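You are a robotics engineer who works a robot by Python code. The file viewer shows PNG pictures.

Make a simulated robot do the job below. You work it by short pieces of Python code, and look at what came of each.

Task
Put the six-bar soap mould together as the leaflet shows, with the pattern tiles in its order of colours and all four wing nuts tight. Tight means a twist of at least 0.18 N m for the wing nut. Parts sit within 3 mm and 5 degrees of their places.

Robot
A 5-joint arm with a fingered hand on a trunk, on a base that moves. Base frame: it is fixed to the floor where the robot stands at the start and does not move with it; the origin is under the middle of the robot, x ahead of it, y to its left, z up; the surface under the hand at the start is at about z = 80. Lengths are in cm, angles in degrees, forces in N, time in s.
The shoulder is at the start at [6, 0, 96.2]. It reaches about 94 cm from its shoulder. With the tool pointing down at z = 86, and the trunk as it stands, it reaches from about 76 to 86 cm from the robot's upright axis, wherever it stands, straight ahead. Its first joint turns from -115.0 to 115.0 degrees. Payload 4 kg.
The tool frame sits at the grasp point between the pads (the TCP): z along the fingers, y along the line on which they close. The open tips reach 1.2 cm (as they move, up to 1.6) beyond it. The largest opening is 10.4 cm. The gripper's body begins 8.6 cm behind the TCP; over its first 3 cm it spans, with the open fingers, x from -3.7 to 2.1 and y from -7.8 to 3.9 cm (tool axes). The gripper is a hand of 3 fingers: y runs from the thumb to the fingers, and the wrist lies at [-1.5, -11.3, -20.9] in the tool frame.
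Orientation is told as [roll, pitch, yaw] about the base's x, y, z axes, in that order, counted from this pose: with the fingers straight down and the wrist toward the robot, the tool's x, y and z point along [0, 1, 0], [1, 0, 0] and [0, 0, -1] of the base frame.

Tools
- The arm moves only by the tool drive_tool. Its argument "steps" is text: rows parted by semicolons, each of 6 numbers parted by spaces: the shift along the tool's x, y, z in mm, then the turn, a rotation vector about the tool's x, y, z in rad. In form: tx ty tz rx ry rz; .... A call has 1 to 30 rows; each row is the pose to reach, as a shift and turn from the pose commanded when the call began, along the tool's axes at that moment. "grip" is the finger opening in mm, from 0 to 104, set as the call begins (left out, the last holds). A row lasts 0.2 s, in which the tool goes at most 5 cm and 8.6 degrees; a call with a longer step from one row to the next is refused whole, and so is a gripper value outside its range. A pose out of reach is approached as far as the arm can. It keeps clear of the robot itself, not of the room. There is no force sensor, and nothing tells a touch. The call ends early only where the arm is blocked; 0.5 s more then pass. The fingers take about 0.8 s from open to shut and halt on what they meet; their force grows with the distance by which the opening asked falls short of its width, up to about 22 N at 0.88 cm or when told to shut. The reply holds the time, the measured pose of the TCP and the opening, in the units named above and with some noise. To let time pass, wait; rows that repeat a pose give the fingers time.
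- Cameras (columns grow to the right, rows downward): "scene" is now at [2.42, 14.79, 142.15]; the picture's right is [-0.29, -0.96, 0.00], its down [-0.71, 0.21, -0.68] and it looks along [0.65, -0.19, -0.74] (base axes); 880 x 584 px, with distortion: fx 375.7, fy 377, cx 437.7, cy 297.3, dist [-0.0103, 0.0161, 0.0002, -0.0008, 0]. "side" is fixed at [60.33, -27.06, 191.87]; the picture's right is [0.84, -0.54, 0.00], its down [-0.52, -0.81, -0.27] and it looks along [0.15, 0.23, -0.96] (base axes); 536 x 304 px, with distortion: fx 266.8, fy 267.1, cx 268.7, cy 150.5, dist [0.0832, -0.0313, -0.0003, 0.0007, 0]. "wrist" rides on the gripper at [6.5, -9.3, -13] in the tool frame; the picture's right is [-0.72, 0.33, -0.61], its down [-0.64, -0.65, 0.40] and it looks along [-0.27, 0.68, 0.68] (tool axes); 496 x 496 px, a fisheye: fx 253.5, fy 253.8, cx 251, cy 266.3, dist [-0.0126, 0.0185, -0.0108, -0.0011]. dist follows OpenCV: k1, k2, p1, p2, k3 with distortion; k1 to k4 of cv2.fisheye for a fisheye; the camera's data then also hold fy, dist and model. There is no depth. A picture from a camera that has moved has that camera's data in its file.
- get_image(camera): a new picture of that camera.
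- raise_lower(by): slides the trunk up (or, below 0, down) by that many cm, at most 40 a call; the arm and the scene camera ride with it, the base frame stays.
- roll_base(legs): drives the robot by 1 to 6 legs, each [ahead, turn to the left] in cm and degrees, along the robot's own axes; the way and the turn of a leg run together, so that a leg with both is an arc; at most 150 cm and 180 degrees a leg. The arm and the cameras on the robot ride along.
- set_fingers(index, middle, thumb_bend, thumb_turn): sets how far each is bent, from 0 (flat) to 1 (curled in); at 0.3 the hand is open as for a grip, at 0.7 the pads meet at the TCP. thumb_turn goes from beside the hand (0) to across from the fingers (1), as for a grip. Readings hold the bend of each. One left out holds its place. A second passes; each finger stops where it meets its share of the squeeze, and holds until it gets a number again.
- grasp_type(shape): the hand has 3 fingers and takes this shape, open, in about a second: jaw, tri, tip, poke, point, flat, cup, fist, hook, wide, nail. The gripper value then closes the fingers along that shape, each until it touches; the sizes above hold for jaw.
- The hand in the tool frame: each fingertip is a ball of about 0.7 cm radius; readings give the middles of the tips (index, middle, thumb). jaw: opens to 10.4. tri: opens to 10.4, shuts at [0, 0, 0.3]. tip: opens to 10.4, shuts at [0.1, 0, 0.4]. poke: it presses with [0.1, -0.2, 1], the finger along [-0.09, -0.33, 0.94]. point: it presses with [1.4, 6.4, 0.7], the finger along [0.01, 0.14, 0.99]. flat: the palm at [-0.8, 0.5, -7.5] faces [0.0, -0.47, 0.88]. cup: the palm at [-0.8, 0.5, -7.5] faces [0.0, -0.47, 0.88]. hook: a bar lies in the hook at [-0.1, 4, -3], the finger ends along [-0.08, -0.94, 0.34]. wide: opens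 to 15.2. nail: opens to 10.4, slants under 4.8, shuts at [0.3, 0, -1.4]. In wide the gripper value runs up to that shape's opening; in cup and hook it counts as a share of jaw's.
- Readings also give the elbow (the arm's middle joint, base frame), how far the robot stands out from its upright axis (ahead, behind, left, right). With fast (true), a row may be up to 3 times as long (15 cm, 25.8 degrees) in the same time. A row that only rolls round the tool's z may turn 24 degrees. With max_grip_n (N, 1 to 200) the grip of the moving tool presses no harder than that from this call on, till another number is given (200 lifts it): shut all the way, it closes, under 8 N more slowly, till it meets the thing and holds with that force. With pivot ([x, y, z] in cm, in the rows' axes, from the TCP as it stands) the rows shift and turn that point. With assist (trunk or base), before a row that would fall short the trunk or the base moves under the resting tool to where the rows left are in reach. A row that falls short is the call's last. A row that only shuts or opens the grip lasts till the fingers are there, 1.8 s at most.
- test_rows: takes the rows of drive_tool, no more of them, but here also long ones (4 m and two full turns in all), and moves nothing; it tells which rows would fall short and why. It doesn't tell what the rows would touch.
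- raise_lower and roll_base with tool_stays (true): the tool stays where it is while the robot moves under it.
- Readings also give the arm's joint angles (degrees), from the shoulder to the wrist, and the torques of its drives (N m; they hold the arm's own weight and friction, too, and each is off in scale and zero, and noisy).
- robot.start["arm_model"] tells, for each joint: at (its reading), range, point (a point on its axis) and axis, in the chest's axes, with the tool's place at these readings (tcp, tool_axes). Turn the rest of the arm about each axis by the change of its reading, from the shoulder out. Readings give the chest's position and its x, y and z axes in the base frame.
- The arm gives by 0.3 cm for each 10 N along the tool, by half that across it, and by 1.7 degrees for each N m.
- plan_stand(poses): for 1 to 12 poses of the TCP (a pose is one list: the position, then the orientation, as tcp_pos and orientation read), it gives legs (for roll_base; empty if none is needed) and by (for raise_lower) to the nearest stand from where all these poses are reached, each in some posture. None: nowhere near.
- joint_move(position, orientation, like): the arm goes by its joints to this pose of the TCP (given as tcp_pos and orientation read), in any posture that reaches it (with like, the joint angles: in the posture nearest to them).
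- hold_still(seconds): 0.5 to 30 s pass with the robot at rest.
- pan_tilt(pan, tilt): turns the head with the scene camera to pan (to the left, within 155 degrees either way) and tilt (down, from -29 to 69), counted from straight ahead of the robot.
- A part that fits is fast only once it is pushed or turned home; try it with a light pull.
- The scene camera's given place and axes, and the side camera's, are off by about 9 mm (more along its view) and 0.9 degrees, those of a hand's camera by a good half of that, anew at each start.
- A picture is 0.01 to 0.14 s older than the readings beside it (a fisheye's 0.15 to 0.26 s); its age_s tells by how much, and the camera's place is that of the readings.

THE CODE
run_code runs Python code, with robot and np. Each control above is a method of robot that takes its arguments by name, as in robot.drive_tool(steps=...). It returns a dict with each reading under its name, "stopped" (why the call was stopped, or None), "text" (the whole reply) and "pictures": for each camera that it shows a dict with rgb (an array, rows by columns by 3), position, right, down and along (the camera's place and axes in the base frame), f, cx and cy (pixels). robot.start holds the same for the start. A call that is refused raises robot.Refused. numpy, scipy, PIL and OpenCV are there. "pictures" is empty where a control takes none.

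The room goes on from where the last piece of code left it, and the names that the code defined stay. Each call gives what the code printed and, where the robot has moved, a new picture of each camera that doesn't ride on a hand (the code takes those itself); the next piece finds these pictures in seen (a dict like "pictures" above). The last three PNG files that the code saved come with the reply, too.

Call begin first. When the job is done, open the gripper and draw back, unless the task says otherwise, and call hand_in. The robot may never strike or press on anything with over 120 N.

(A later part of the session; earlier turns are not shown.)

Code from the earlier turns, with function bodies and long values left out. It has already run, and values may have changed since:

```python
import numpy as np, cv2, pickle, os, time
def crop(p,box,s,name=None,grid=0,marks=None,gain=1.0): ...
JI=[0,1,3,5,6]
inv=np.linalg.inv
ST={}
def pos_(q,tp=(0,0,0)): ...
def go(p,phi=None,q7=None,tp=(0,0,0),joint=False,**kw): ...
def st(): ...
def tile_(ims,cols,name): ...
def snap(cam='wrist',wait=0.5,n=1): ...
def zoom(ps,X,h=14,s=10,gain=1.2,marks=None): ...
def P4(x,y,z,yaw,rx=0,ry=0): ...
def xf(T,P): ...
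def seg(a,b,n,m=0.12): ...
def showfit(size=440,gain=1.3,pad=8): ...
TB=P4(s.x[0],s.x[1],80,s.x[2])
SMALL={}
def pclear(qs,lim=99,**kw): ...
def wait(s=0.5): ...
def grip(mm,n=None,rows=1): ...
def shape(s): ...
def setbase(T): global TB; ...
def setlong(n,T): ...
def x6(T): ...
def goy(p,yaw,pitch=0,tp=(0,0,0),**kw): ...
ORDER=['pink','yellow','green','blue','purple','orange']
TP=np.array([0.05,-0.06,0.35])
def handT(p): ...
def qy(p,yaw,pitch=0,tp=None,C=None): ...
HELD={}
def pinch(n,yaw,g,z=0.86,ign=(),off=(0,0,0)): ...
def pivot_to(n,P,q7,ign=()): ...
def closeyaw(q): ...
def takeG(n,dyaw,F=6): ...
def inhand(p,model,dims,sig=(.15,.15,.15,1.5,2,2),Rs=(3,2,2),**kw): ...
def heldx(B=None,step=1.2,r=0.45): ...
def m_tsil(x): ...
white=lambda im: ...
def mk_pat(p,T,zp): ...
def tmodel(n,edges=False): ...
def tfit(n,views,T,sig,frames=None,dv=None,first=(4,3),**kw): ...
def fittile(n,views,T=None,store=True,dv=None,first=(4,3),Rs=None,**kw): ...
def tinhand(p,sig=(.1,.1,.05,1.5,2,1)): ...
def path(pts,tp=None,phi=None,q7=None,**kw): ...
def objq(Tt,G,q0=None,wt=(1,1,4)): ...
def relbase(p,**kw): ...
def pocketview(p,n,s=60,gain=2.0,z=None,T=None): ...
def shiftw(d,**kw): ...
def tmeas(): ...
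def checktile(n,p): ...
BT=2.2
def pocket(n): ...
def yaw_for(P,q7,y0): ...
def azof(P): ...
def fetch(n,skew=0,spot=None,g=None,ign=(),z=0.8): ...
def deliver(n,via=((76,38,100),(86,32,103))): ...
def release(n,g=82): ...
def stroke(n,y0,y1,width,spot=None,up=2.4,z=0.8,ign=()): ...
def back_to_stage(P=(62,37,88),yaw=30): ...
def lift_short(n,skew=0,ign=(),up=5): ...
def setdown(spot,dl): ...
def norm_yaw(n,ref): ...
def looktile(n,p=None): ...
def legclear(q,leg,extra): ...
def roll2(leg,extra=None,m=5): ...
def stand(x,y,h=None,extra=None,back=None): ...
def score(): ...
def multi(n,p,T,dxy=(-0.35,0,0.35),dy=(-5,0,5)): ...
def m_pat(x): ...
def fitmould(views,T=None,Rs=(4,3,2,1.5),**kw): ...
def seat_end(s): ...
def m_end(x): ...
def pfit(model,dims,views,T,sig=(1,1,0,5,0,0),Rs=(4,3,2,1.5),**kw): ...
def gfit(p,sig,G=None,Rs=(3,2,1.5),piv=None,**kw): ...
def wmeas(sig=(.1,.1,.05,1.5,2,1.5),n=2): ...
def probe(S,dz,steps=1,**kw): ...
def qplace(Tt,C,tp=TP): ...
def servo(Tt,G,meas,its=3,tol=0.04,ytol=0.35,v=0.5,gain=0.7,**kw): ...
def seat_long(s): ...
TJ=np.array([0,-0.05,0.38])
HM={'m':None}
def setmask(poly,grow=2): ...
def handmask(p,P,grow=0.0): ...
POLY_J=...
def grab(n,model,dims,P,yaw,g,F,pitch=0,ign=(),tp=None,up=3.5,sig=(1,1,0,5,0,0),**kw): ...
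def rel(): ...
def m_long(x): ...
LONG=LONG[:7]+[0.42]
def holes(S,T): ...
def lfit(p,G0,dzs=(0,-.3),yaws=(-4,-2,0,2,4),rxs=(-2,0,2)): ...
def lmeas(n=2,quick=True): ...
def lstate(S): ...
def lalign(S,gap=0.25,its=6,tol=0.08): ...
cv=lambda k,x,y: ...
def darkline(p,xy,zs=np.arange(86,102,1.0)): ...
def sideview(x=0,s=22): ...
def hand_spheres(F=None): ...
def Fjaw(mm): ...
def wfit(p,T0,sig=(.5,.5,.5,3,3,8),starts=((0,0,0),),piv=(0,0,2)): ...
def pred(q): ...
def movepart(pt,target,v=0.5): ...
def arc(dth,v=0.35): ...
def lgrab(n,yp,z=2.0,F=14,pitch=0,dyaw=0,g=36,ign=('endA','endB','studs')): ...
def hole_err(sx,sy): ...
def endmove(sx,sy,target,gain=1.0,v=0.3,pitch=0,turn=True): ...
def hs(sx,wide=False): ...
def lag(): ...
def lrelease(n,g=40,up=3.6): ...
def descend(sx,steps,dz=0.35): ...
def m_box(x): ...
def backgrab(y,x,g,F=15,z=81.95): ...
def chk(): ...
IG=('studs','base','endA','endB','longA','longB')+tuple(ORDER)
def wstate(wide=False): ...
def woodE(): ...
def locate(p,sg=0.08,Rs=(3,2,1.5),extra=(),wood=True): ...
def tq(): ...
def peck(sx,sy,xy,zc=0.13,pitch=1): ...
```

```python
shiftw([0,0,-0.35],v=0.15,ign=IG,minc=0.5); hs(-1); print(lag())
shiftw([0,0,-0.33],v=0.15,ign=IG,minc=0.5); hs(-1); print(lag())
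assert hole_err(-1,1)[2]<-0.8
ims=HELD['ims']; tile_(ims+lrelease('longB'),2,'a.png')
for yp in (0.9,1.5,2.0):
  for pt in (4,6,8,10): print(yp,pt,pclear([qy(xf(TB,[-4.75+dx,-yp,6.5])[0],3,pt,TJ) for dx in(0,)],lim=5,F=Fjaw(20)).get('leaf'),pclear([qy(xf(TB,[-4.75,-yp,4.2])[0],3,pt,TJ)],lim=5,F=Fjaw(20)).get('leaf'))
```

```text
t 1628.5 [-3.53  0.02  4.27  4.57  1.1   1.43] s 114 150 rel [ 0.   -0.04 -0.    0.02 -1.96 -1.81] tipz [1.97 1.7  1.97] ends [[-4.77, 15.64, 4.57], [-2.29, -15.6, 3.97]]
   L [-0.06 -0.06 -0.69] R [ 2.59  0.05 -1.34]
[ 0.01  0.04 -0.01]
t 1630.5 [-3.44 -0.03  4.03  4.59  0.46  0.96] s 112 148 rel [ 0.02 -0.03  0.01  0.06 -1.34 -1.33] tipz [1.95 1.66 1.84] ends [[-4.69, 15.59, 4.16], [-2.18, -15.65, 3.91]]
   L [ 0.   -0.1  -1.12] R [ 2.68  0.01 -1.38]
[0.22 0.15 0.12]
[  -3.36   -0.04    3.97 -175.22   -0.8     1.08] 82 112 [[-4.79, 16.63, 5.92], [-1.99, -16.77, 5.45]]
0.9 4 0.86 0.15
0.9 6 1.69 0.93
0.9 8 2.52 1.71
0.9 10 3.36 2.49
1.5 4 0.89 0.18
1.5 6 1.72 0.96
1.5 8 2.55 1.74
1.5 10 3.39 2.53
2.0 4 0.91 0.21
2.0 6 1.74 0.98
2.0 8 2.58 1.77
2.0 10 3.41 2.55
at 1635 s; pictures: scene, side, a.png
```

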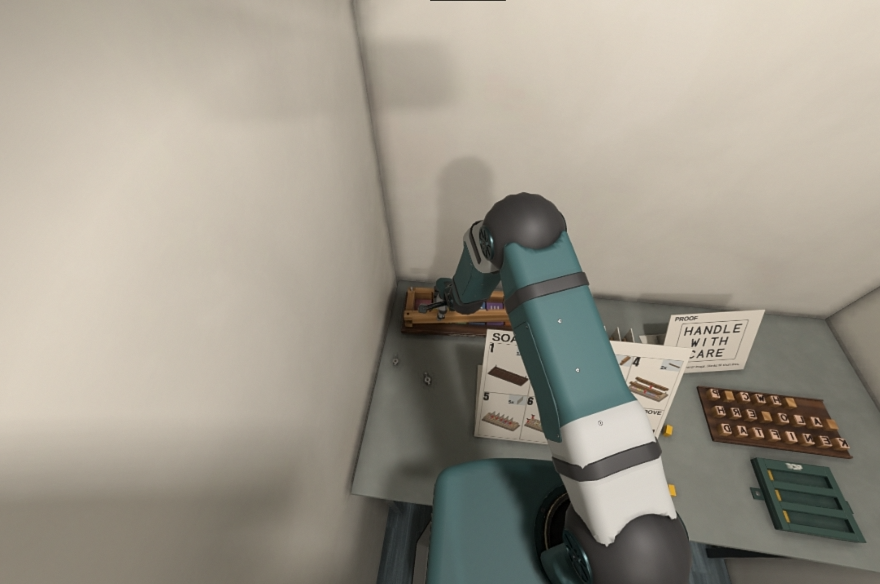

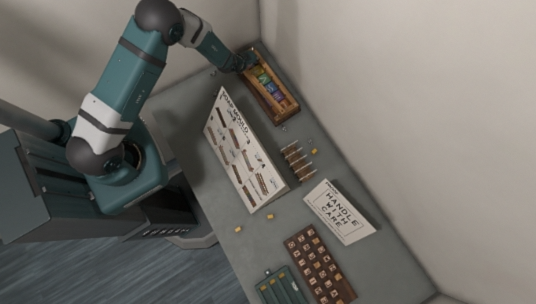

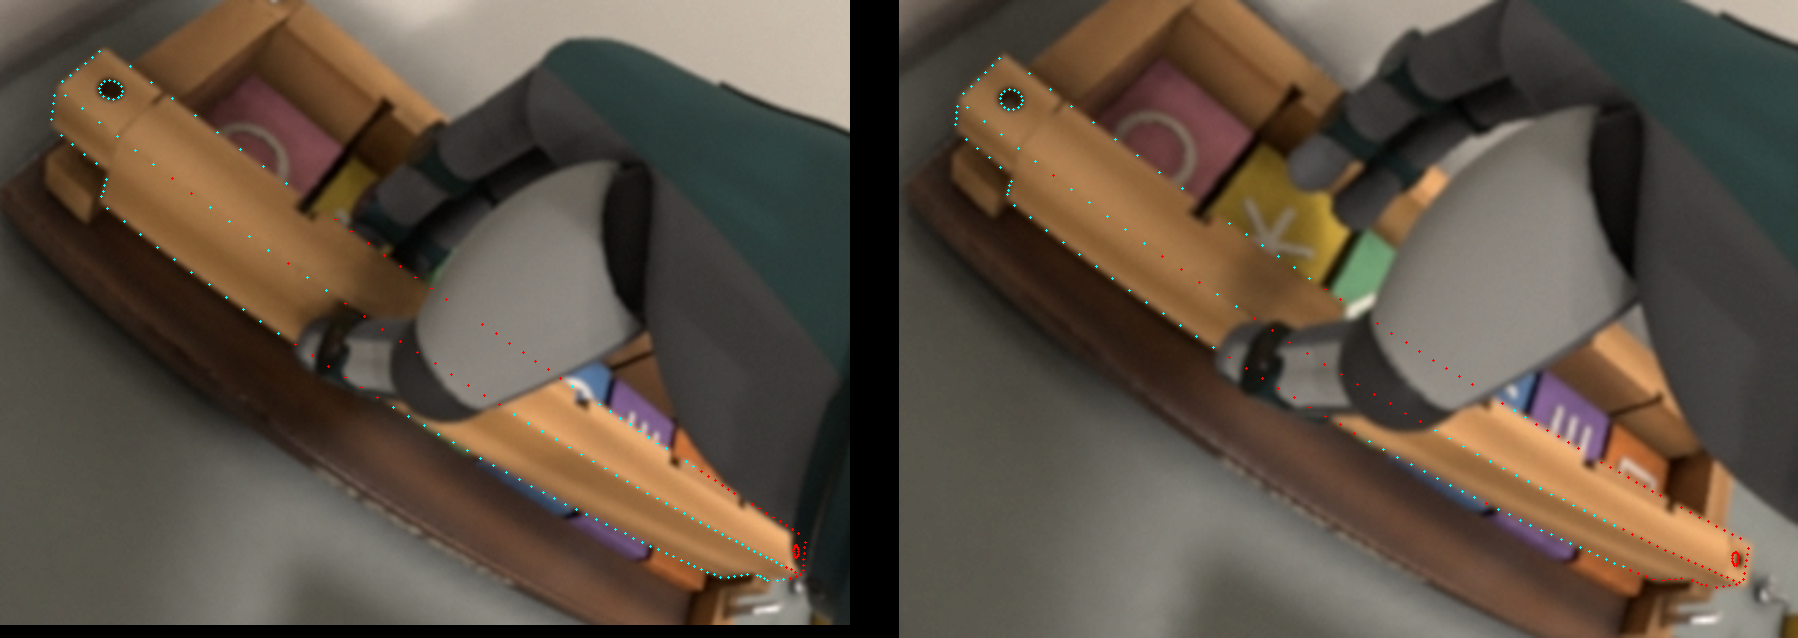

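```python
def lgrab(n,yp,z=2.0,F=14,pitch=0,dyaw=0,g=36,ign=('endA','endB','studs'),off=0):
    T=SMALL[n][0]; P=xf(T,[0,yp,z])[0]+[off,0,0]; a=(x6(T)[3]+90)%180-90+dyaw
    grip(g); goy(P+[0,0,3.6],a,pitch,TJ,ign=(n,)+ign,v=2); goy(P+[0,0,1.0],a,pitch,TJ,v=0.8,ign=(n,)+ign,minc=0.5)
    p=snap(); r=locate(p); d=P+[0,0,1.0]-xf(handT(r),TJ)[0]; shiftw(d*0.7+[0,0,-1.0],ign=(n,)+ign,v=0.4,minc=0.5)
    grip(0,3); wait(0.5); grip(0,F); wait(0.5); setmask(POLY_J,4); p=snap(n=2); r=locate(p)
    T,s,k=wfit(r,T,starts=[(0,0,0),(1,0,0),(-1,0,0),(0,1,0),(0,-1,0)],piv=(0,yp,z)); G=inv(handT(r))@T; print('grab',x6(inv(TB)@T).round(2),round(s),k,ST['F'].ravel())
    HELD.update(n=n,G=G,G0=G,B=SMALL[n][1],model=(m_long,LONG),piv=xf(inv(G),TJ)[0],p=p,last=r); del SMALL[n]; print('piv',HELD['piv'])
setlong('longB',TB@P4(-3.4,-0.02,4.05,184.7,-0.3,0))
P=pos_(ST['qc'],TJ); goy(P+[1.5,-3,1.5],5,7,TJ,v=1.5)
lgrab('longB',7.7,dyaw=-2.5,pitch=7,off=0.3,g=40,F=12,ign=('endA','endB','studs','longA')); print(hole_err(-1,1),hole_err(-1,-1))
e=hole_err(-1,-1); endmove(-1,-1,[e[0],e[1],0.35],turn=False,pitch=7,v=0.2); hs(-1,True)
tile_(HELD['ims'],1,'a.png'); st(); print(pclear([ST['qc']],lim=4))
```

```text
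grab [  -3.43    0.06    4.09 -175.48   -0.21   -1.46] 94 139 [ 0.54  1.14  0.48 -1.05  1.26  0.34  0.01 -1.87  0.31]
piv [-0.279  7.833  2.023]
[ 0.041  0.004 -1.13 ] [ 2.68   0.108 -1.255]
t 1648.1 [-3.44 -0.2   4.81  4.42 -2.37  2.49] s 91 135 rel [-0.07  0.2  -0.14 -0.11  2.6  -1.02] tipz [2.02 2.02 2.38] ends [[-4.68, 15.4, 4.16], [-2.21, -15.81, 5.45]]
   L [ 0.06 -0.19 -1.17] R [ 2.7  -0.06  0.21]
t 1648.1 tcp [88.64, 18.59, 87.62] [1.9, 6.9, 3.8] gap 1.37 q [ -6.9  61.4 100.  -11.6   3.9] phi 149.8 err [ 0.02 -0.02 -0.08 -0.11  0.06  0.2 ] base [27.97, 10.19, 0.1] cz 129.15
{'purple': 3.45, 'blue': 3.92, 'longA': 2.72}
at 1648 s; pictures: scene, side, a.png
```

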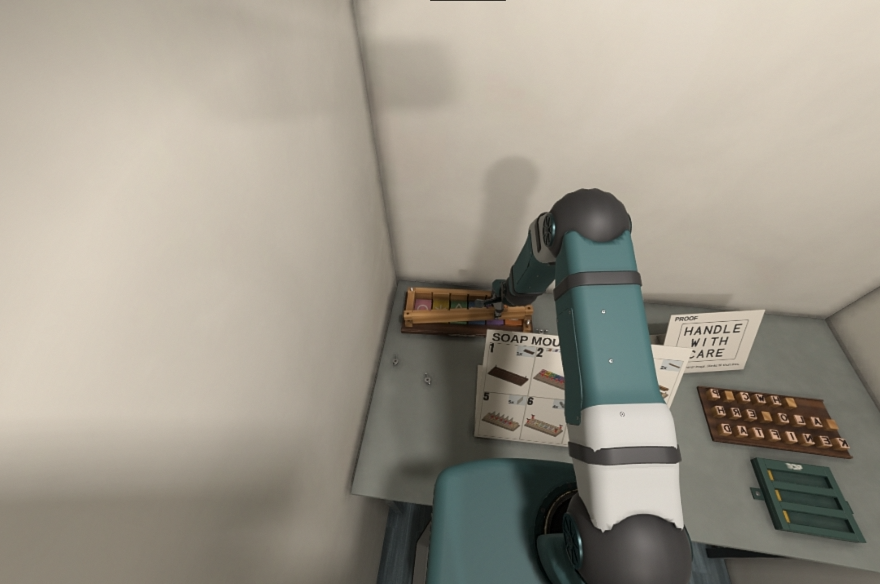

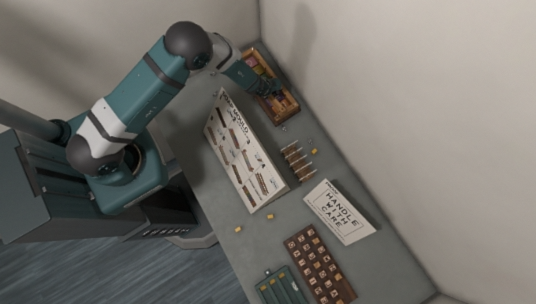

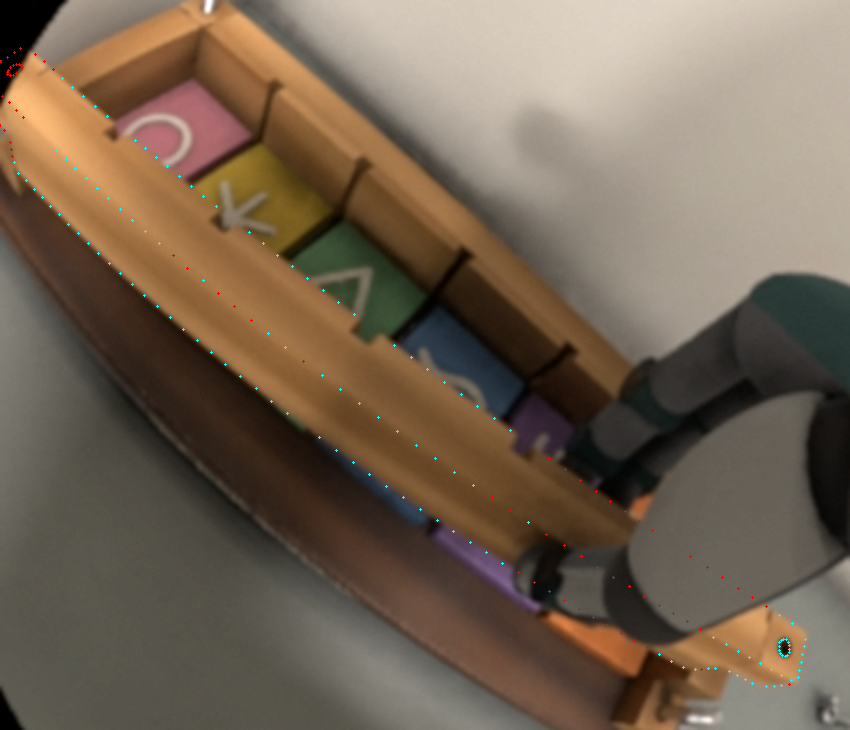

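```python
e=hole_err(-1,-1); endmove(-1,-1,[1.6,e[1],0.38],turn=False,pitch=6,v=0.25); hs(-1)
e=hole_err(-1,-1); endmove(-1,-1,[-0.05,e[1],0.38],turn=True,pitch=6,v=0.25); hs(-1); print(pclear([ST['qc']],lim=3))
def peck1(sx,sy,x,zc=0.05,pitch=6):
    for i in range(3):
        e=hole_err(sx,sy)
        if abs(e[0]-x)<0.05: break
        endmove(sx,sy,[x,e[1],zc+0.25],turn=False,pitch=pitch,gain=0.75); wstate()
    e=hole_err(sx,sy); t0=tq(); dz=(e[2]-zc)*0.73+0.3; shiftw([0,0,-dz],v=0.12,ign=IG,minc=0.5); wstate(); e2=hole_err(sx,sy)
    print('   peck',e.round(2),'->',e2.round(2),'lag',lag(),'dtq',(tq()-t0).round(1))
    if e2[2]<zc-0.22: return True
    shiftw([0,0,dz],v=0.2,ign=IG,minc=0.5); wstate(); return False
for x in (-0.05,-0.17,0.07):
    if peck1(-1,-1,x): print('IN',x); break
tile_(HELD['ims'],1,'a.png')
```

```text
t 1650.8 [-4.02 -0.17  4.53  2.93 -4.74  2.73] s 96 147 rel [-0.05  0.13 -0.09 -1.63  5.06 -2.28] tipz [2.02 1.96 2.26] ends [[-4.88, 15.42, 3.23], [-3.16, -15.76, 5.82]]
   L [-0.12 -0.1  -2.15] R [1.72 0.06 0.62]
t 1653.2 [-4.96 -0.19  4.45 -0.18 -4.85  3.25] s 101 148 rel [-0.06  0.16 -0.1  -1.56  7.06 -2.85] tipz [2.08 1.96 2.27] ends [[-4.98, 15.42, 3.13], [-4.93, -15.81, 5.78]]
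   L [-0.14 -0.11 -2.25] R [-0.08  0.01  0.58]
{'leaf': 2.27}
t 1655.6 [-5.02 -0.08  4.04 -0.01 -2.96  3.07] s 97 147 rel [-0.03  0.12 -0.04 -1.4   5.17 -2.67] tipz [1.98 1.92 2.2 ] ends [[-5.06, 15.57, 3.24], [-4.98, -15.73, 4.85]]
   peck [-0.08  0.01  0.58] -> [-0.13  0.03 -0.37] lag [ 0.09 -0.01 -0.09] dtq [-0.7 -0.9  0.7 -0.   0.1]
IN -0.05
at 1656 s; pictures: scene, side, a.png
```

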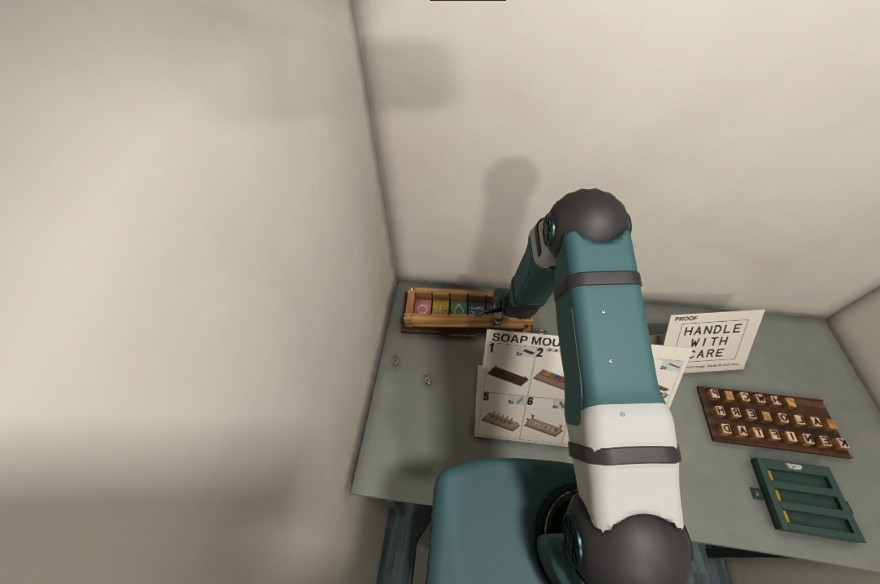

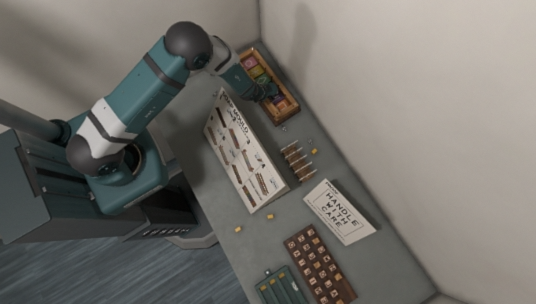

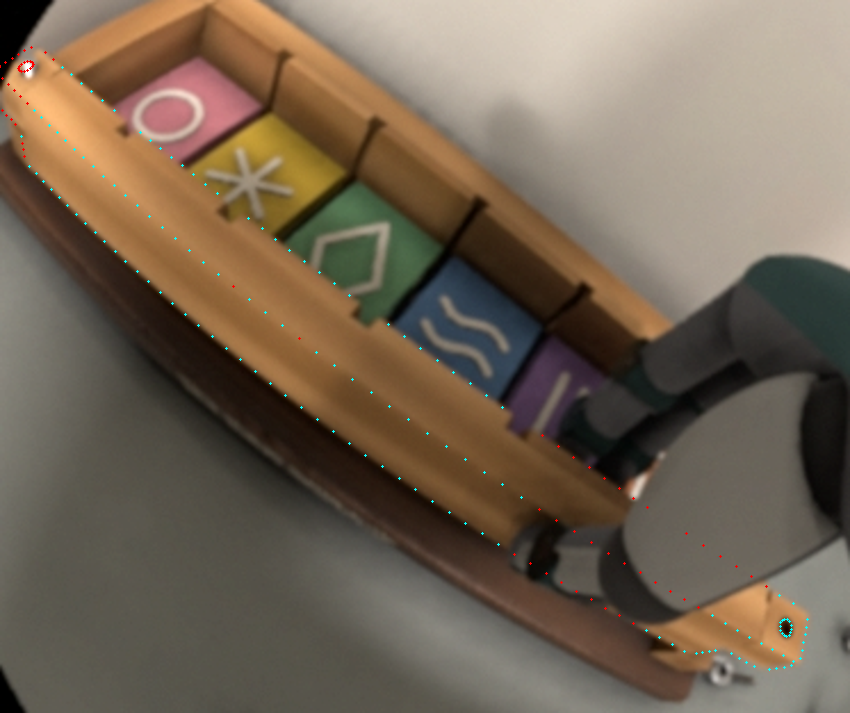

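```python
def descend1(sx,sy,steps,dz=0.35):
    for i in range(steps):
        z0=hole_err(sx,sy)[2]; shiftw([0,0,-dz],v=0.15,ign=IG,minc=0.4); hs(sx); z1=hole_err(sx,sy)[2]; print('   lag',lag(),tq()[1:4])
        if z0-z1<dz*0.35 or lag()[2]>0.33 or z1<-2.95: print('stop'); break
descend1(-1,-1,5)
tile_(HELD['ims'],1,'a.png'); print(pclear([ST['qc']],lim=3))
```

```text
t 1657.4 [-4.94 -0.04  3.75  0.17 -2.32  3.69] s 102 146 rel [-0.05  0.08 -0.07 -1.28  4.52 -3.31] tipz [2.02 1.96 2.21] ends [[-5.03, 15.61, 3.11], [-4.85, -15.7, 4.38]]
   L [-0.17  0.01 -2.22] R [ 0.01  0.04 -0.86]
   lag [ 0.04 -0.07 -0.07] [-22.56  -4.5   -0.58]
t 1659.2 [-4.99 -0.05  3.49  0.13 -1.47  3.98] s 99 145 rel [-0.06  0.15 -0.08 -1.34  3.74 -3.58] tipz [2.02 1.99 2.21] ends [[-5.05, 15.62, 3.09], [-4.93, -15.71, 3.89]]
   L [-0.19 -0.01 -2.23] R [-0.05  0.   -1.37]
   lag [ 0.12  0.15 -0.03] [-21.46  -4.21  -0.49]
t 1661.0 [-4.99  0.07  3.18 -0.03 -2.34  3.28] s 94 146 rel [ 0.02 -0.01  0.03 -1.49  4.56 -2.91] tipz [1.9  1.86 2.11] ends [[-5.02, 15.73, 2.54], [-4.97, -15.58, 3.82]]
   L [-0.17  0.13 -2.78] R [-0.12  0.16 -1.42]
   lag [ 0.17  0.12 -0.02] [-21.79  -4.02  -0.63]
stop
{'leaf': 1.72, 'base': 2.28, 'purple': 1.7, 'orange': 2.42, 'blue': 2.41}
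at 1661 s; pictures: scene, side, a.png
```

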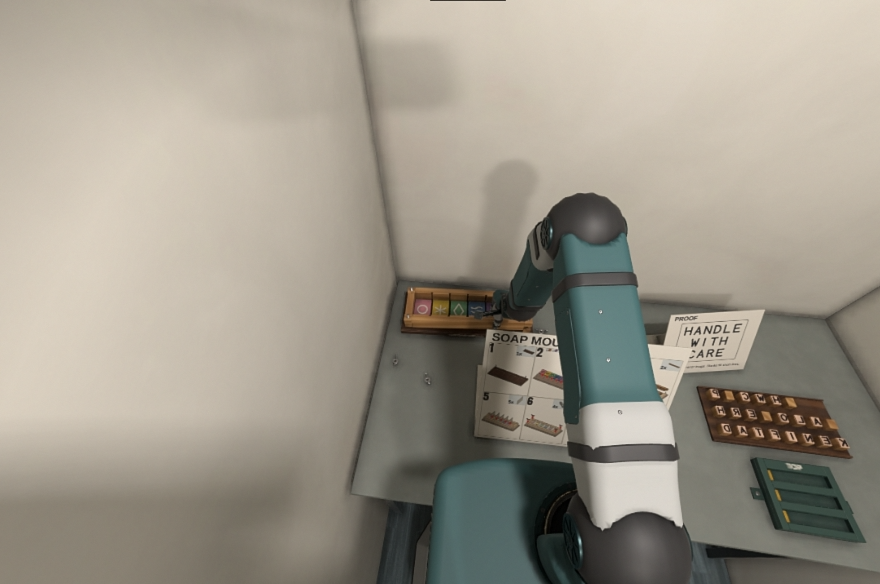

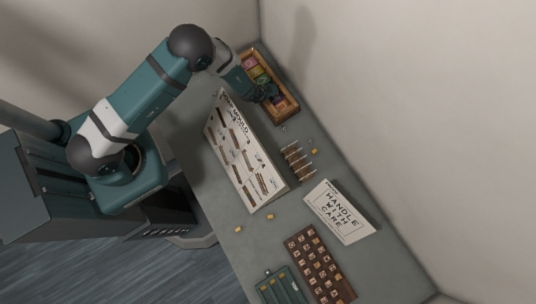

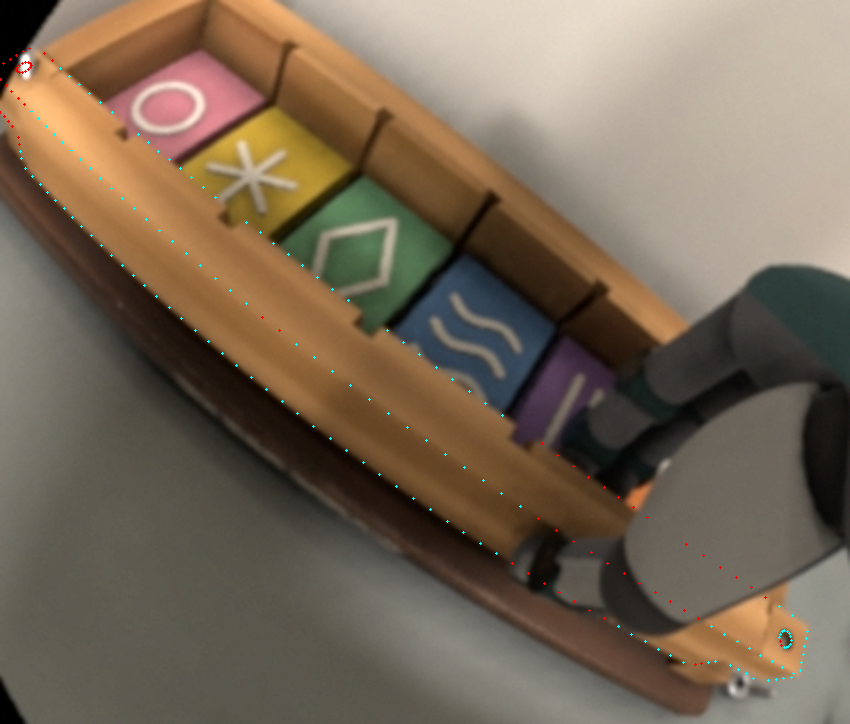

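```python
goy(pos_(ST['qc'],TJ)+[-0.25,0,0.1],closeyaw(ST['qc']),5.5,TJ,v=0.15,w=0.5,ign=IG,minc=0.5); hs(-1); print(lag())
descend1(-1,-1,3)
tile_(HELD['ims'],1,'a.png'); print(pclear([ST['qc']],lim=3))
```

```text
t 1662.5 [-5.06  0.11  3.2  -0.24 -2.43  3.99] s 92 144 rel [-0.09 -0.06  0.03 -2.02  4.57 -4.05] tipz [2.   1.86 2.12] ends [[-5.04, 15.77, 2.54], [-5.08, -15.54, 3.86]]
   L [-0.17  0.17 -2.8 ] R [-0.21  0.2  -1.38]
[ 0.2   0.   -0.05]
t 1664.3 [-5.03  0.12  3.06 -0.21 -2.09  3.61] s 95 140 rel [-0.08 -0.11  0.   -1.96  4.23 -3.69] tipz [1.92 1.84 2.16] ends [[-5.01, 15.78, 2.49], [-5.05, -15.54, 3.63]]
   L [-0.15  0.17 -2.84] R [-0.2   0.19 -1.62]
   lag [ 0.09 -0.03  0.21] [-19.94  -1.59   0.44]
t 1666.1 [-5.03  0.16  2.73 -0.19 -1.12  3.93] s 95 145 rel [-0.06 -0.08 -0.03 -1.95  3.26 -3.94] tipz [1.94 1.9  2.18] ends [[-5.0, 15.82, 2.42], [-5.06, -15.51, 3.03]]
   L [-0.13  0.19 -2.89] R [-0.19  0.19 -2.23]
   lag [0.13 0.11 0.12] [-21.74  -3.9   -0.18]
t 1667.9 [-5.02  0.18  2.54 -0.09 -0.41  3.68] s 94 143 rel [-0.06 -0.06 -0.01 -1.87  2.57 -3.77] tipz [1.92 1.92 2.17] ends [[-5.01, 15.85, 2.43], [-5.04, -15.49, 2.65]]
   L [-0.14  0.19 -2.86] R [-0.18  0.19 -2.62]
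   lag [ 0.14 -0.01  0.12] [-20.12  -2.2    0.14]
{'leaf': 1.05, 'base': 1.34, 'purple': 0.76, 'orange': 1.87, 'blue': 1.7, 'longA': 2.88}
at 1668 s; pictures: scene, side, a.png
```

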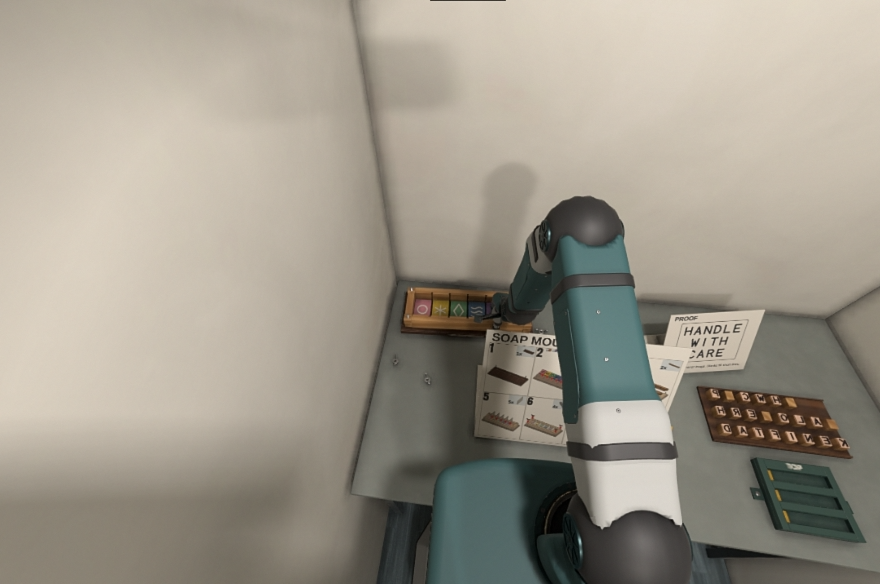

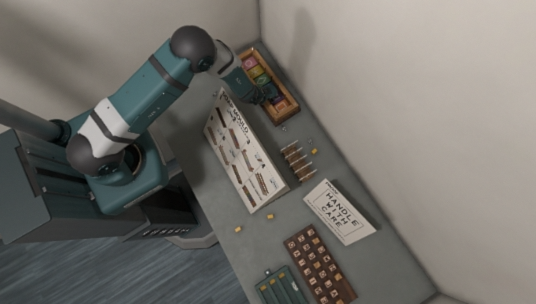

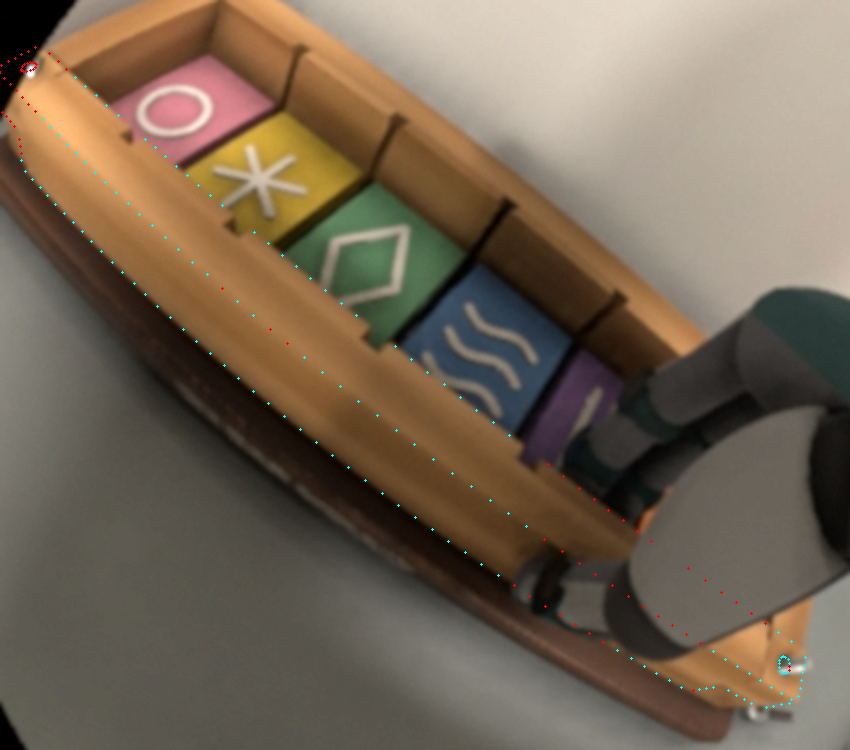

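```python
T0=handT(HELD['last'])@HELD['G']; grip(40,rows=4); HELD.clear(); HM['m']=None; setlong('longB',seat_long(-1))
shiftw([0.3,0,4],v=0.8,ign=IG,minc=0.4)
V=[]
for P,ya,pt in (([88.5,10,93],0,4),([89,22,95],3,3),([88,34,94],8,0),([87,40,95],12,-2)):
    goy(np.array(P,float),ya,pt,TJ,v=2); V.append(snap(n=3))
print(x6(fitmould(V)))
R=[locate(p) for p in V]
def m_top(x):
    L,W,H,Lb,Ht,S,r=x[6:13]; T,B,E=m_long(x); return T,B,E[(E[:,2]>0.9)|(E[:,0]>0)]
T=pfit(m_top,LONG,R,seat_long(-1),sig=(.2,.2,.3,1,1,3),others=[SMALL[k] for k in('endA','endB')]); L=inv(TB)@T; print(x6(L),xf(L,[[0,-16.76,3.5],[0,16.76,3.5]]))
tile_(showfit(800,gain=1.6),2,'a.png')
```

```text
fit [90.807 26.452 80.     1.627  0.     0.   ] sd [0.02 0.02 0.03] n [405, 324, 358, 357] med 0.19
[90.807 26.452 80.     1.627  0.     0.   ]
fit [  86.066   26.226   82.08  -178.185   -0.382    0.48    35.72     2.03     3.5     31.35     1.72    33.53     0.31     0.35 ] sd [0.01 0.01 0.01 0.02 0.08 0.08] n [143, 216, 209, 217] med 0.22
[  -4.762    0.065    2.08  -179.928   -0.382    0.48 ] [[ -4.813  16.802   5.692]
 [ -4.769 -16.718   5.468]]
at 1682 s; pictures: scene, side, a.png
```

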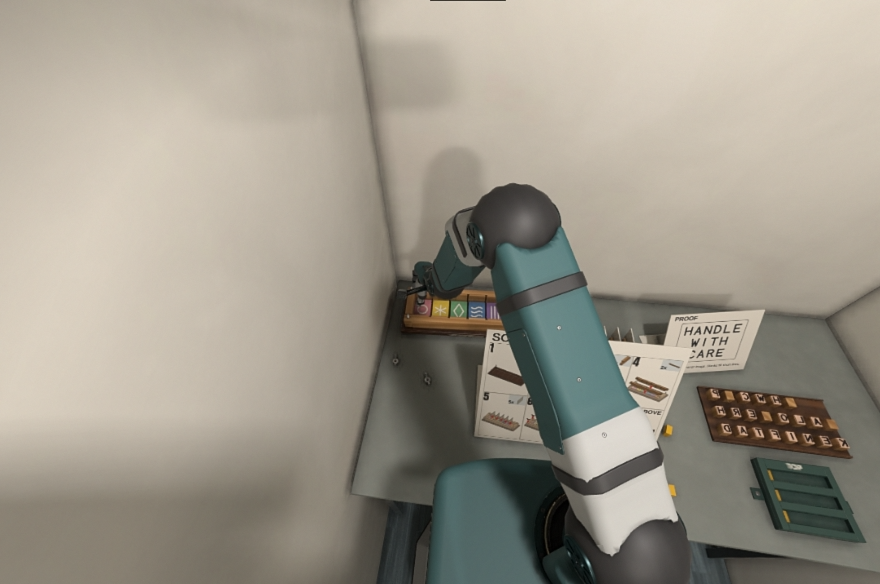

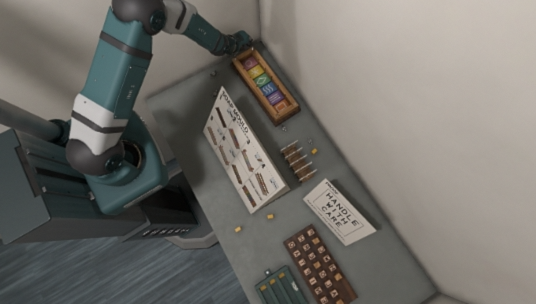

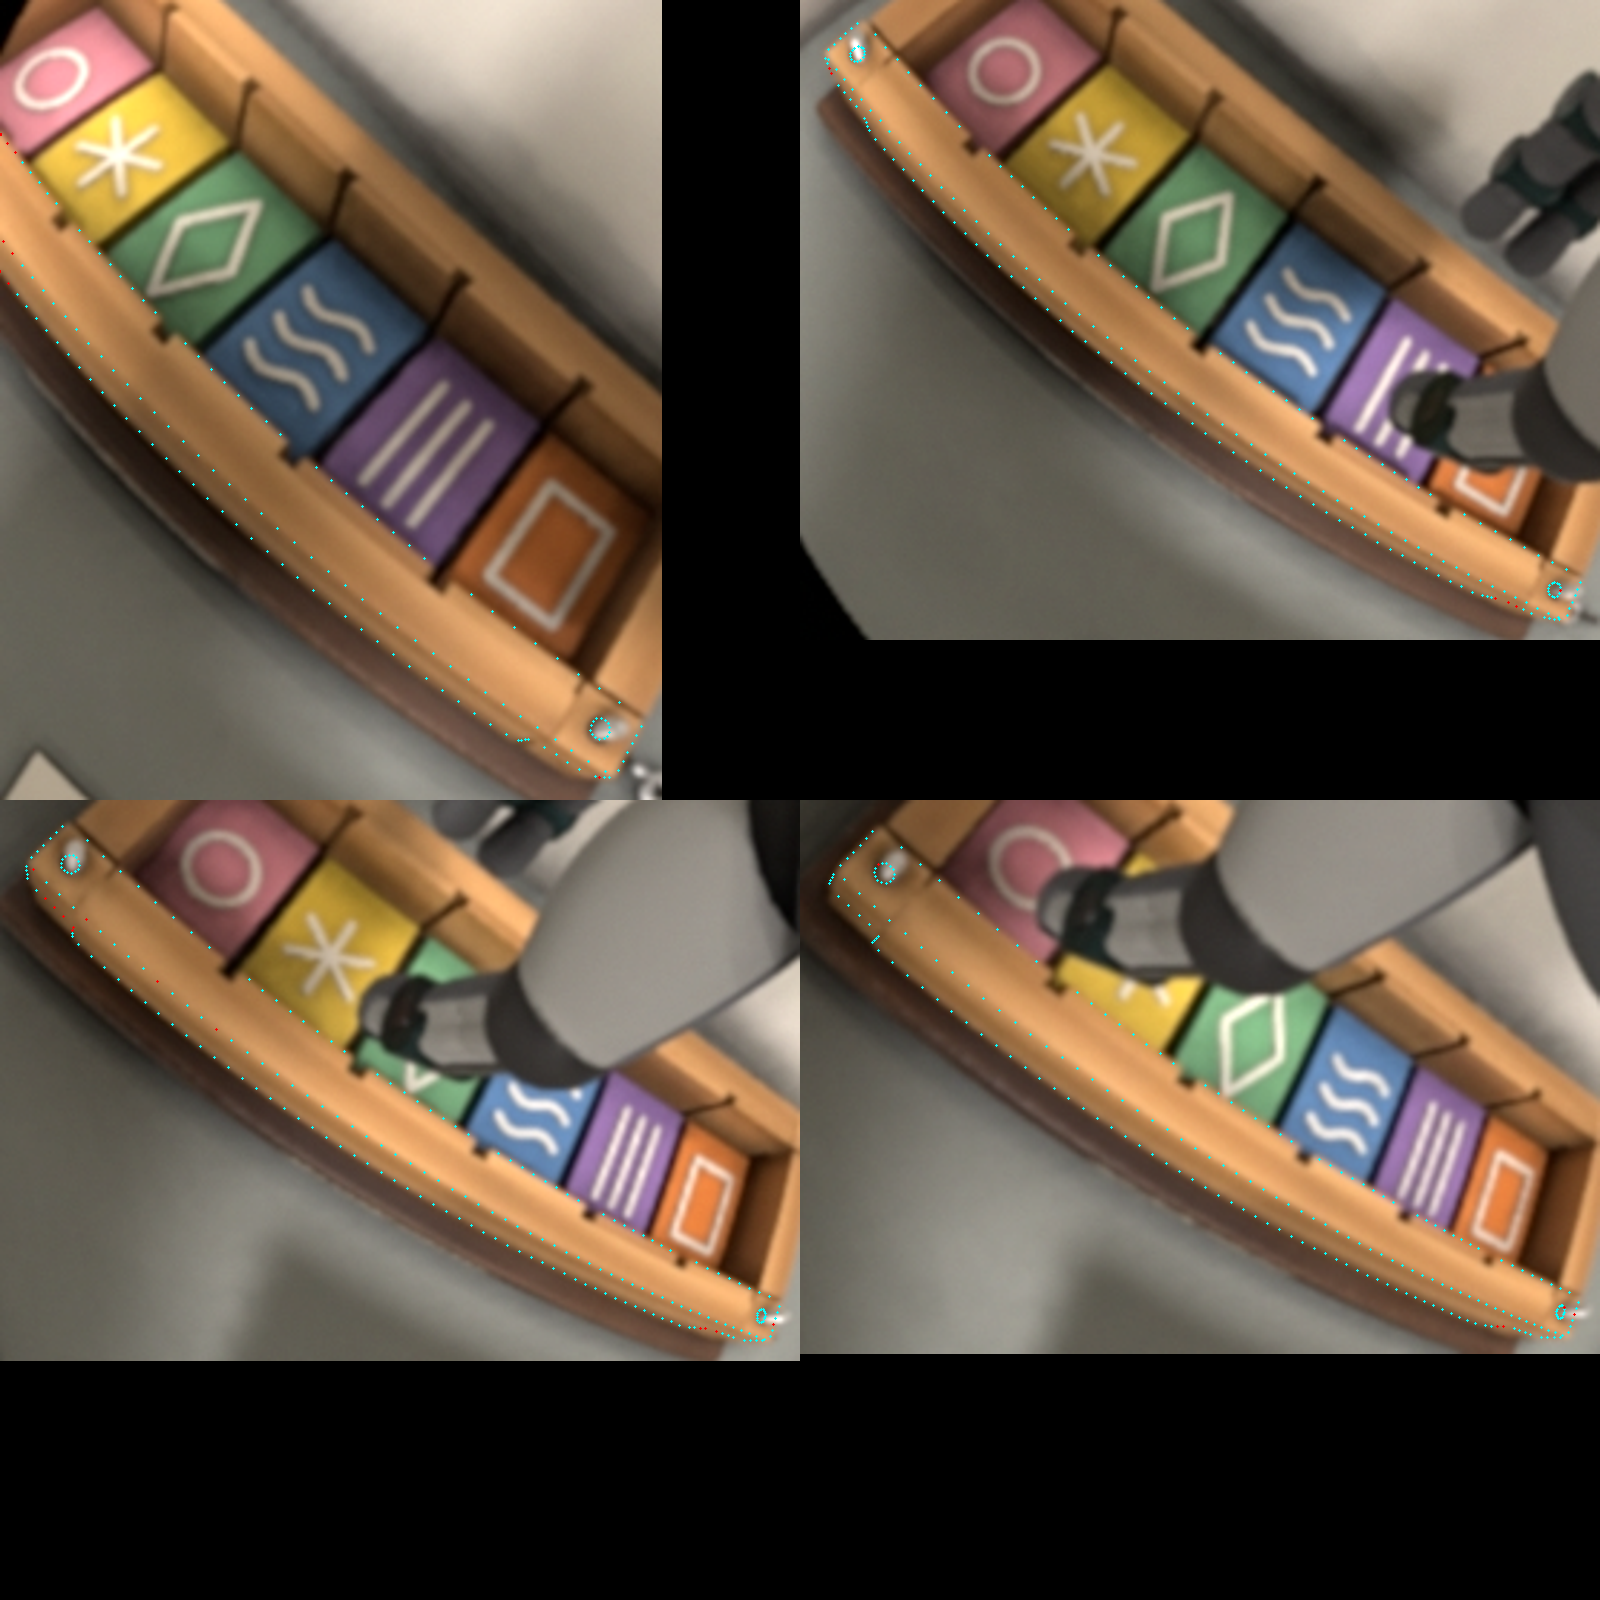

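```python
ATT=['longA','longB','endA','endB']+ORDER
def moveTB(T):
    D=T@inv(TB)
    for k in ATT:
        if k in SMALL: SMALL[k]=(D@SMALL[k][0],SMALL[k][1])
    setbase(T)
moveTB(fitmould(V,verbose=False)); print(x6(TB),SMALL['base'][1],SMALL['studs'][1][0])
R=[locate(p,wood=False) for p in V]
def m_toponly(x):
    T,B,E=m_long(x); return T,B,E[(E[:,2]>3.4)]
for n in ('longB','longA'):
    T=pfit(m_toponly,LONG,R,SMALL[n][0],sig=(.2,.2,.3,1,1,0),others=[SMALL[k] for k in('endA','endB')]); L=inv(TB)@T; print(n,x6(L),xf(L,[[0,-16.76,3.5],[0,16.76,3.5]]).round(2).tolist())
ims=[]
for sx,sy,ks in ((-1,1,(1,2,3)),(1,1,(1,2,3)),(-1,-1,(0,1)),(1,-1,(2,3))):
    X=xf(TB,[4.75*sx,16.75*sy,5.7])[0]; ims+=zoom([R[k] for k in ks],X,h=22,s=8,gain=1.6,marks=[X,X+[0,0,1.3]])
tile_(ims,5,'a.png')
```

```text
[90.807 26.452 80.     1.627  0.     0.   ] [((-6.9, -18.9, 0), (6.9, 18.9, 2.2))] ((-5.05, -17.05, 0), (-4.45, -16.45, 7.05))
fit [  85.959   26.365   82.257 -178.582    0.593    0.      35.72     2.03     3.5     31.35     1.72    33.53     0.31     0.35 ] sd [0.01 0.01 0.02 0.03 0.08] n [95, 142, 138, 144] med 0.23
longB [ -4.848   0.051   2.257 179.791   0.593   0.   ] [[-4.79, 16.85, 5.58], [-4.91, -16.67, 5.93]]
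fit [95.506 26.614 82.318  1.175 -0.395  0.423 35.72   2.03   3.5   31.35   1.72  33.53   0.31   0.35 ] sd [0.03 0.01 0.04 0.14 0.19] n [113, 100, 54, 51] med 0.14
longA [ 4.701  0.029  2.318 -0.452 -0.395  0.423] [[4.6, -16.71, 5.93], [4.86, 16.81, 5.7]]
at 1682 s; pictures: a.png
```

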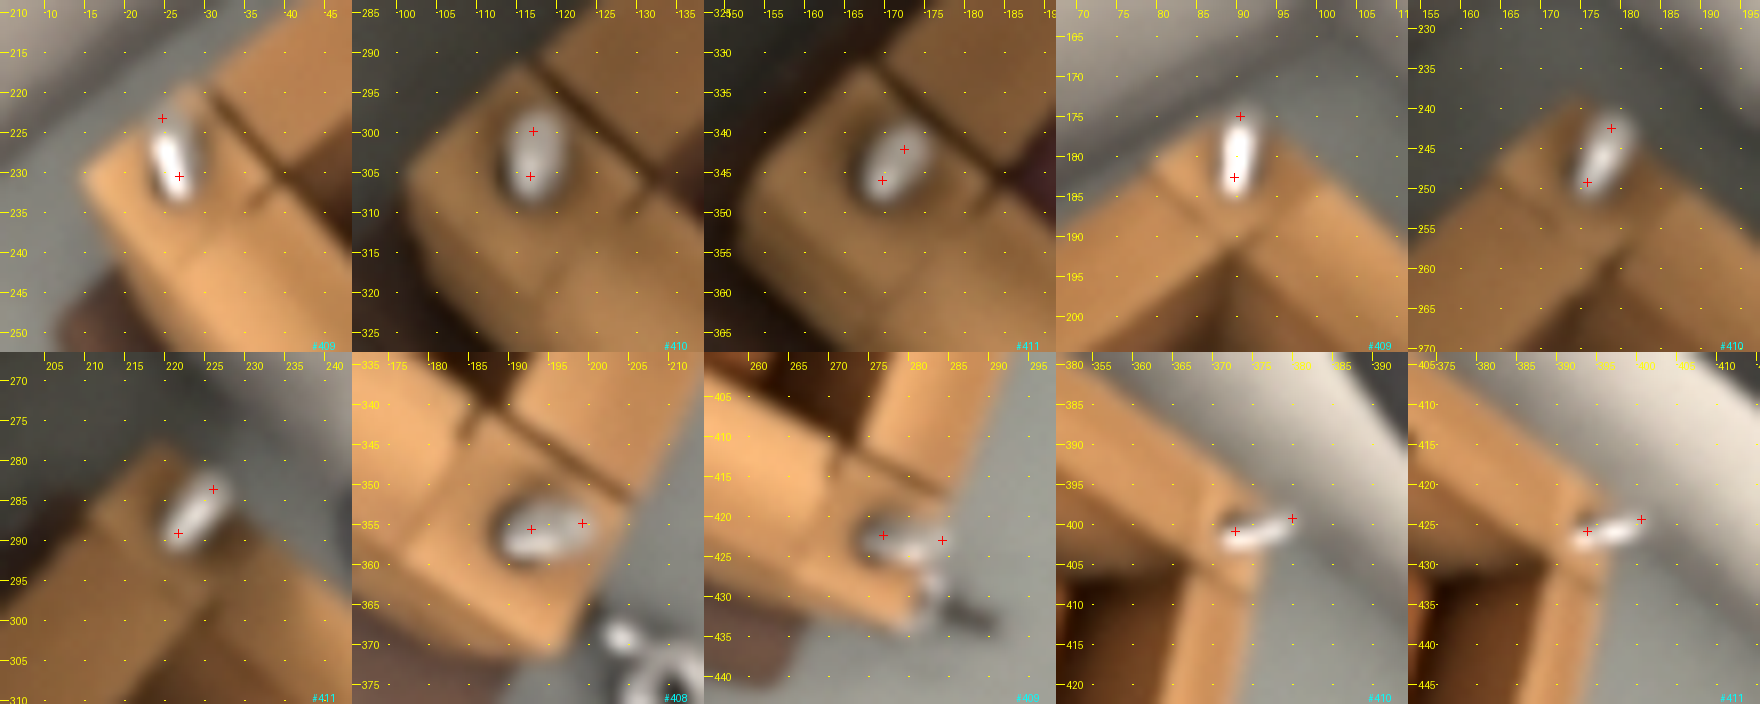

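```python
setlong('longB',TB@P4(-4.82,0.05,BT,180)); setlong('longA',TB@P4(4.8,0.05,BT,0))
grip(104); shape('poke'); print(ST['F'])
TK=ST['F'][0].copy()
def touch(P,pitch,yaw=None,tp=None,dz=0.45,r=0.62,up=2.5):
    tp=TK if tp is None else tp; P=np.array(P,float); yaw=azof(P) if yaw is None else yaw
    goy(P+[0,0,r+up],yaw,pitch,tp,v=2); goy(P+[0,0,r+0.35],yaw,pitch,tp,v=0.6,ign=IG); wait(0.5); t0=tq(); out=[]
    for i in range(3):
        go(pos_(ST['qc'],tp)+[0,0,-(0.35+dz)/3],tp=tp,v=0.15,ign=IG); wait(0.5); out.append([xf(ST['T'],ST['F'][0])[0][2]-r,pos_(ST['qc'],tp)[2]-r,(tq()-t0)[1]])
        if out[-1][2]>5: break
    go(P+[0,0,r+up],tp=tp,v=0.8,ign=IG); return np.round(out,2).tolist()
for sx,sy,pt in ((-1,1,2),(1,1,0),(1,-1,0),(-1,-1,10)):
    print(sx,sy,touch(xf(TB,[4.8*sx,13.8*sy,5.7])[0],pt,up=3.0))
```

```text
[[ 0.24  0.01  0.28]
 [-0.95 -0.36 -4.75]
 [ 0.54 -0.32 -4.08]]
-1 1 [[86.01, 85.78, 2.19], [85.95, 85.52, 3.98], [85.74, 85.25, 5.24]]
1 1 [[85.99, 85.78, 3.51], [85.84, 85.52, 4.49], [85.71, 85.25, 5.97]]
1 -1 [[85.77, 85.78, 2.05], [85.87, 85.52, 5.33]]
-1 -1 [[85.79, 85.78, 3.43], [85.96, 85.52, 4.43], [85.96, 85.25, 7.03]]
at 1731 s; pictures: scene, side
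```

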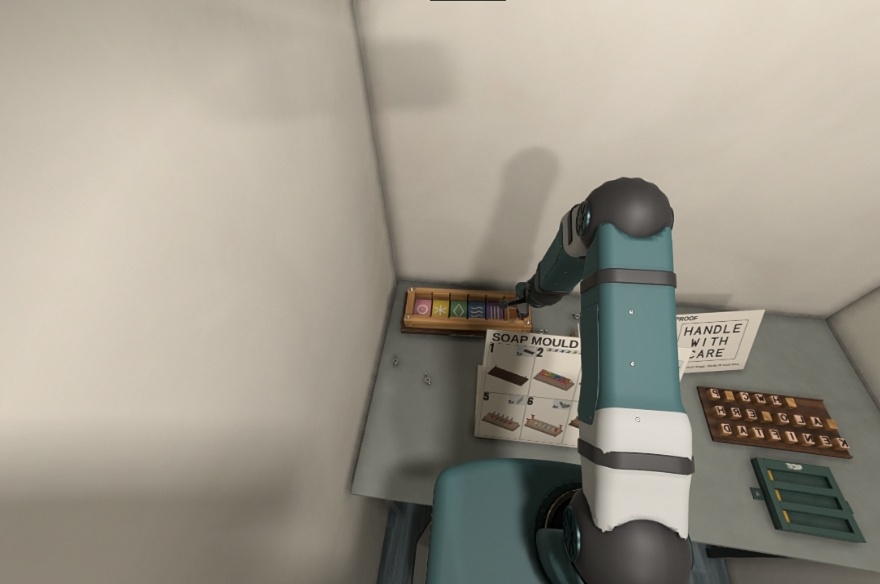

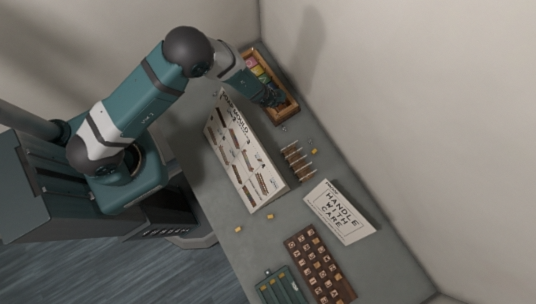

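```python
P=pos_(ST['qc'],TK); go(P+[1,0,5],tp=TK,v=2); grip(104); shape('tip'); grip(104); print(ST['F'])
VD=[]
for P,pt in (([87,-1,93],8),([87,-9,93],8),([87.5,-16,94],6),([89,-12,99],0)):
    goy(np.array(P,float),-2,pt,TP,v=2); VD.append(snap(n=3))
def m_div(x):
    L,W,H=x[6:9]; E=[]
    for s in (-1,1):
        E+=[seg([-L/2,s*W/2,H],[L/2,s*W/2,H],18,.04),seg([s*L/2,-W/2,H],[s*L/2,W/2,H],1,.5)]
        for t in (-1,1): E.append(seg([s*L/2,t*W/2,H*.15],[s*L/2,t*W/2,H],8,.06))
    return P4(*x[:6]),[((-L/2,-W/2,0),(L/2,W/2,H))],np.vstack(E)
print([(k,x6(SMALL[k][0]).round(2),SMALL[k][1]) for k in ('div0','rack')])
tile_([crop(p,(0,200,400,496),2.2,gain=1.4) for p in VD],2,'a.png')
```

```text
[[ 0.06  5.75  0.19]
 [-0.95 -0.36 -4.75]
 [ 0.01 -6.04  0.22]]
[('div0', array([83.55, -4.35, 80.6 , -1.7 ,  0.  ,  0.  ]), [((-4.2, -0.15, 0), (4.2, 0.15, 5.05))]), ('rack', array([ 83.4, -11.4,  80. ,  -1.7,   0. ,   0. ]), [((-3.2, -8.4, 0), (3.2, 8.4, 2.2))])]
at 1743 s; pictures: scene, side, a.png
```

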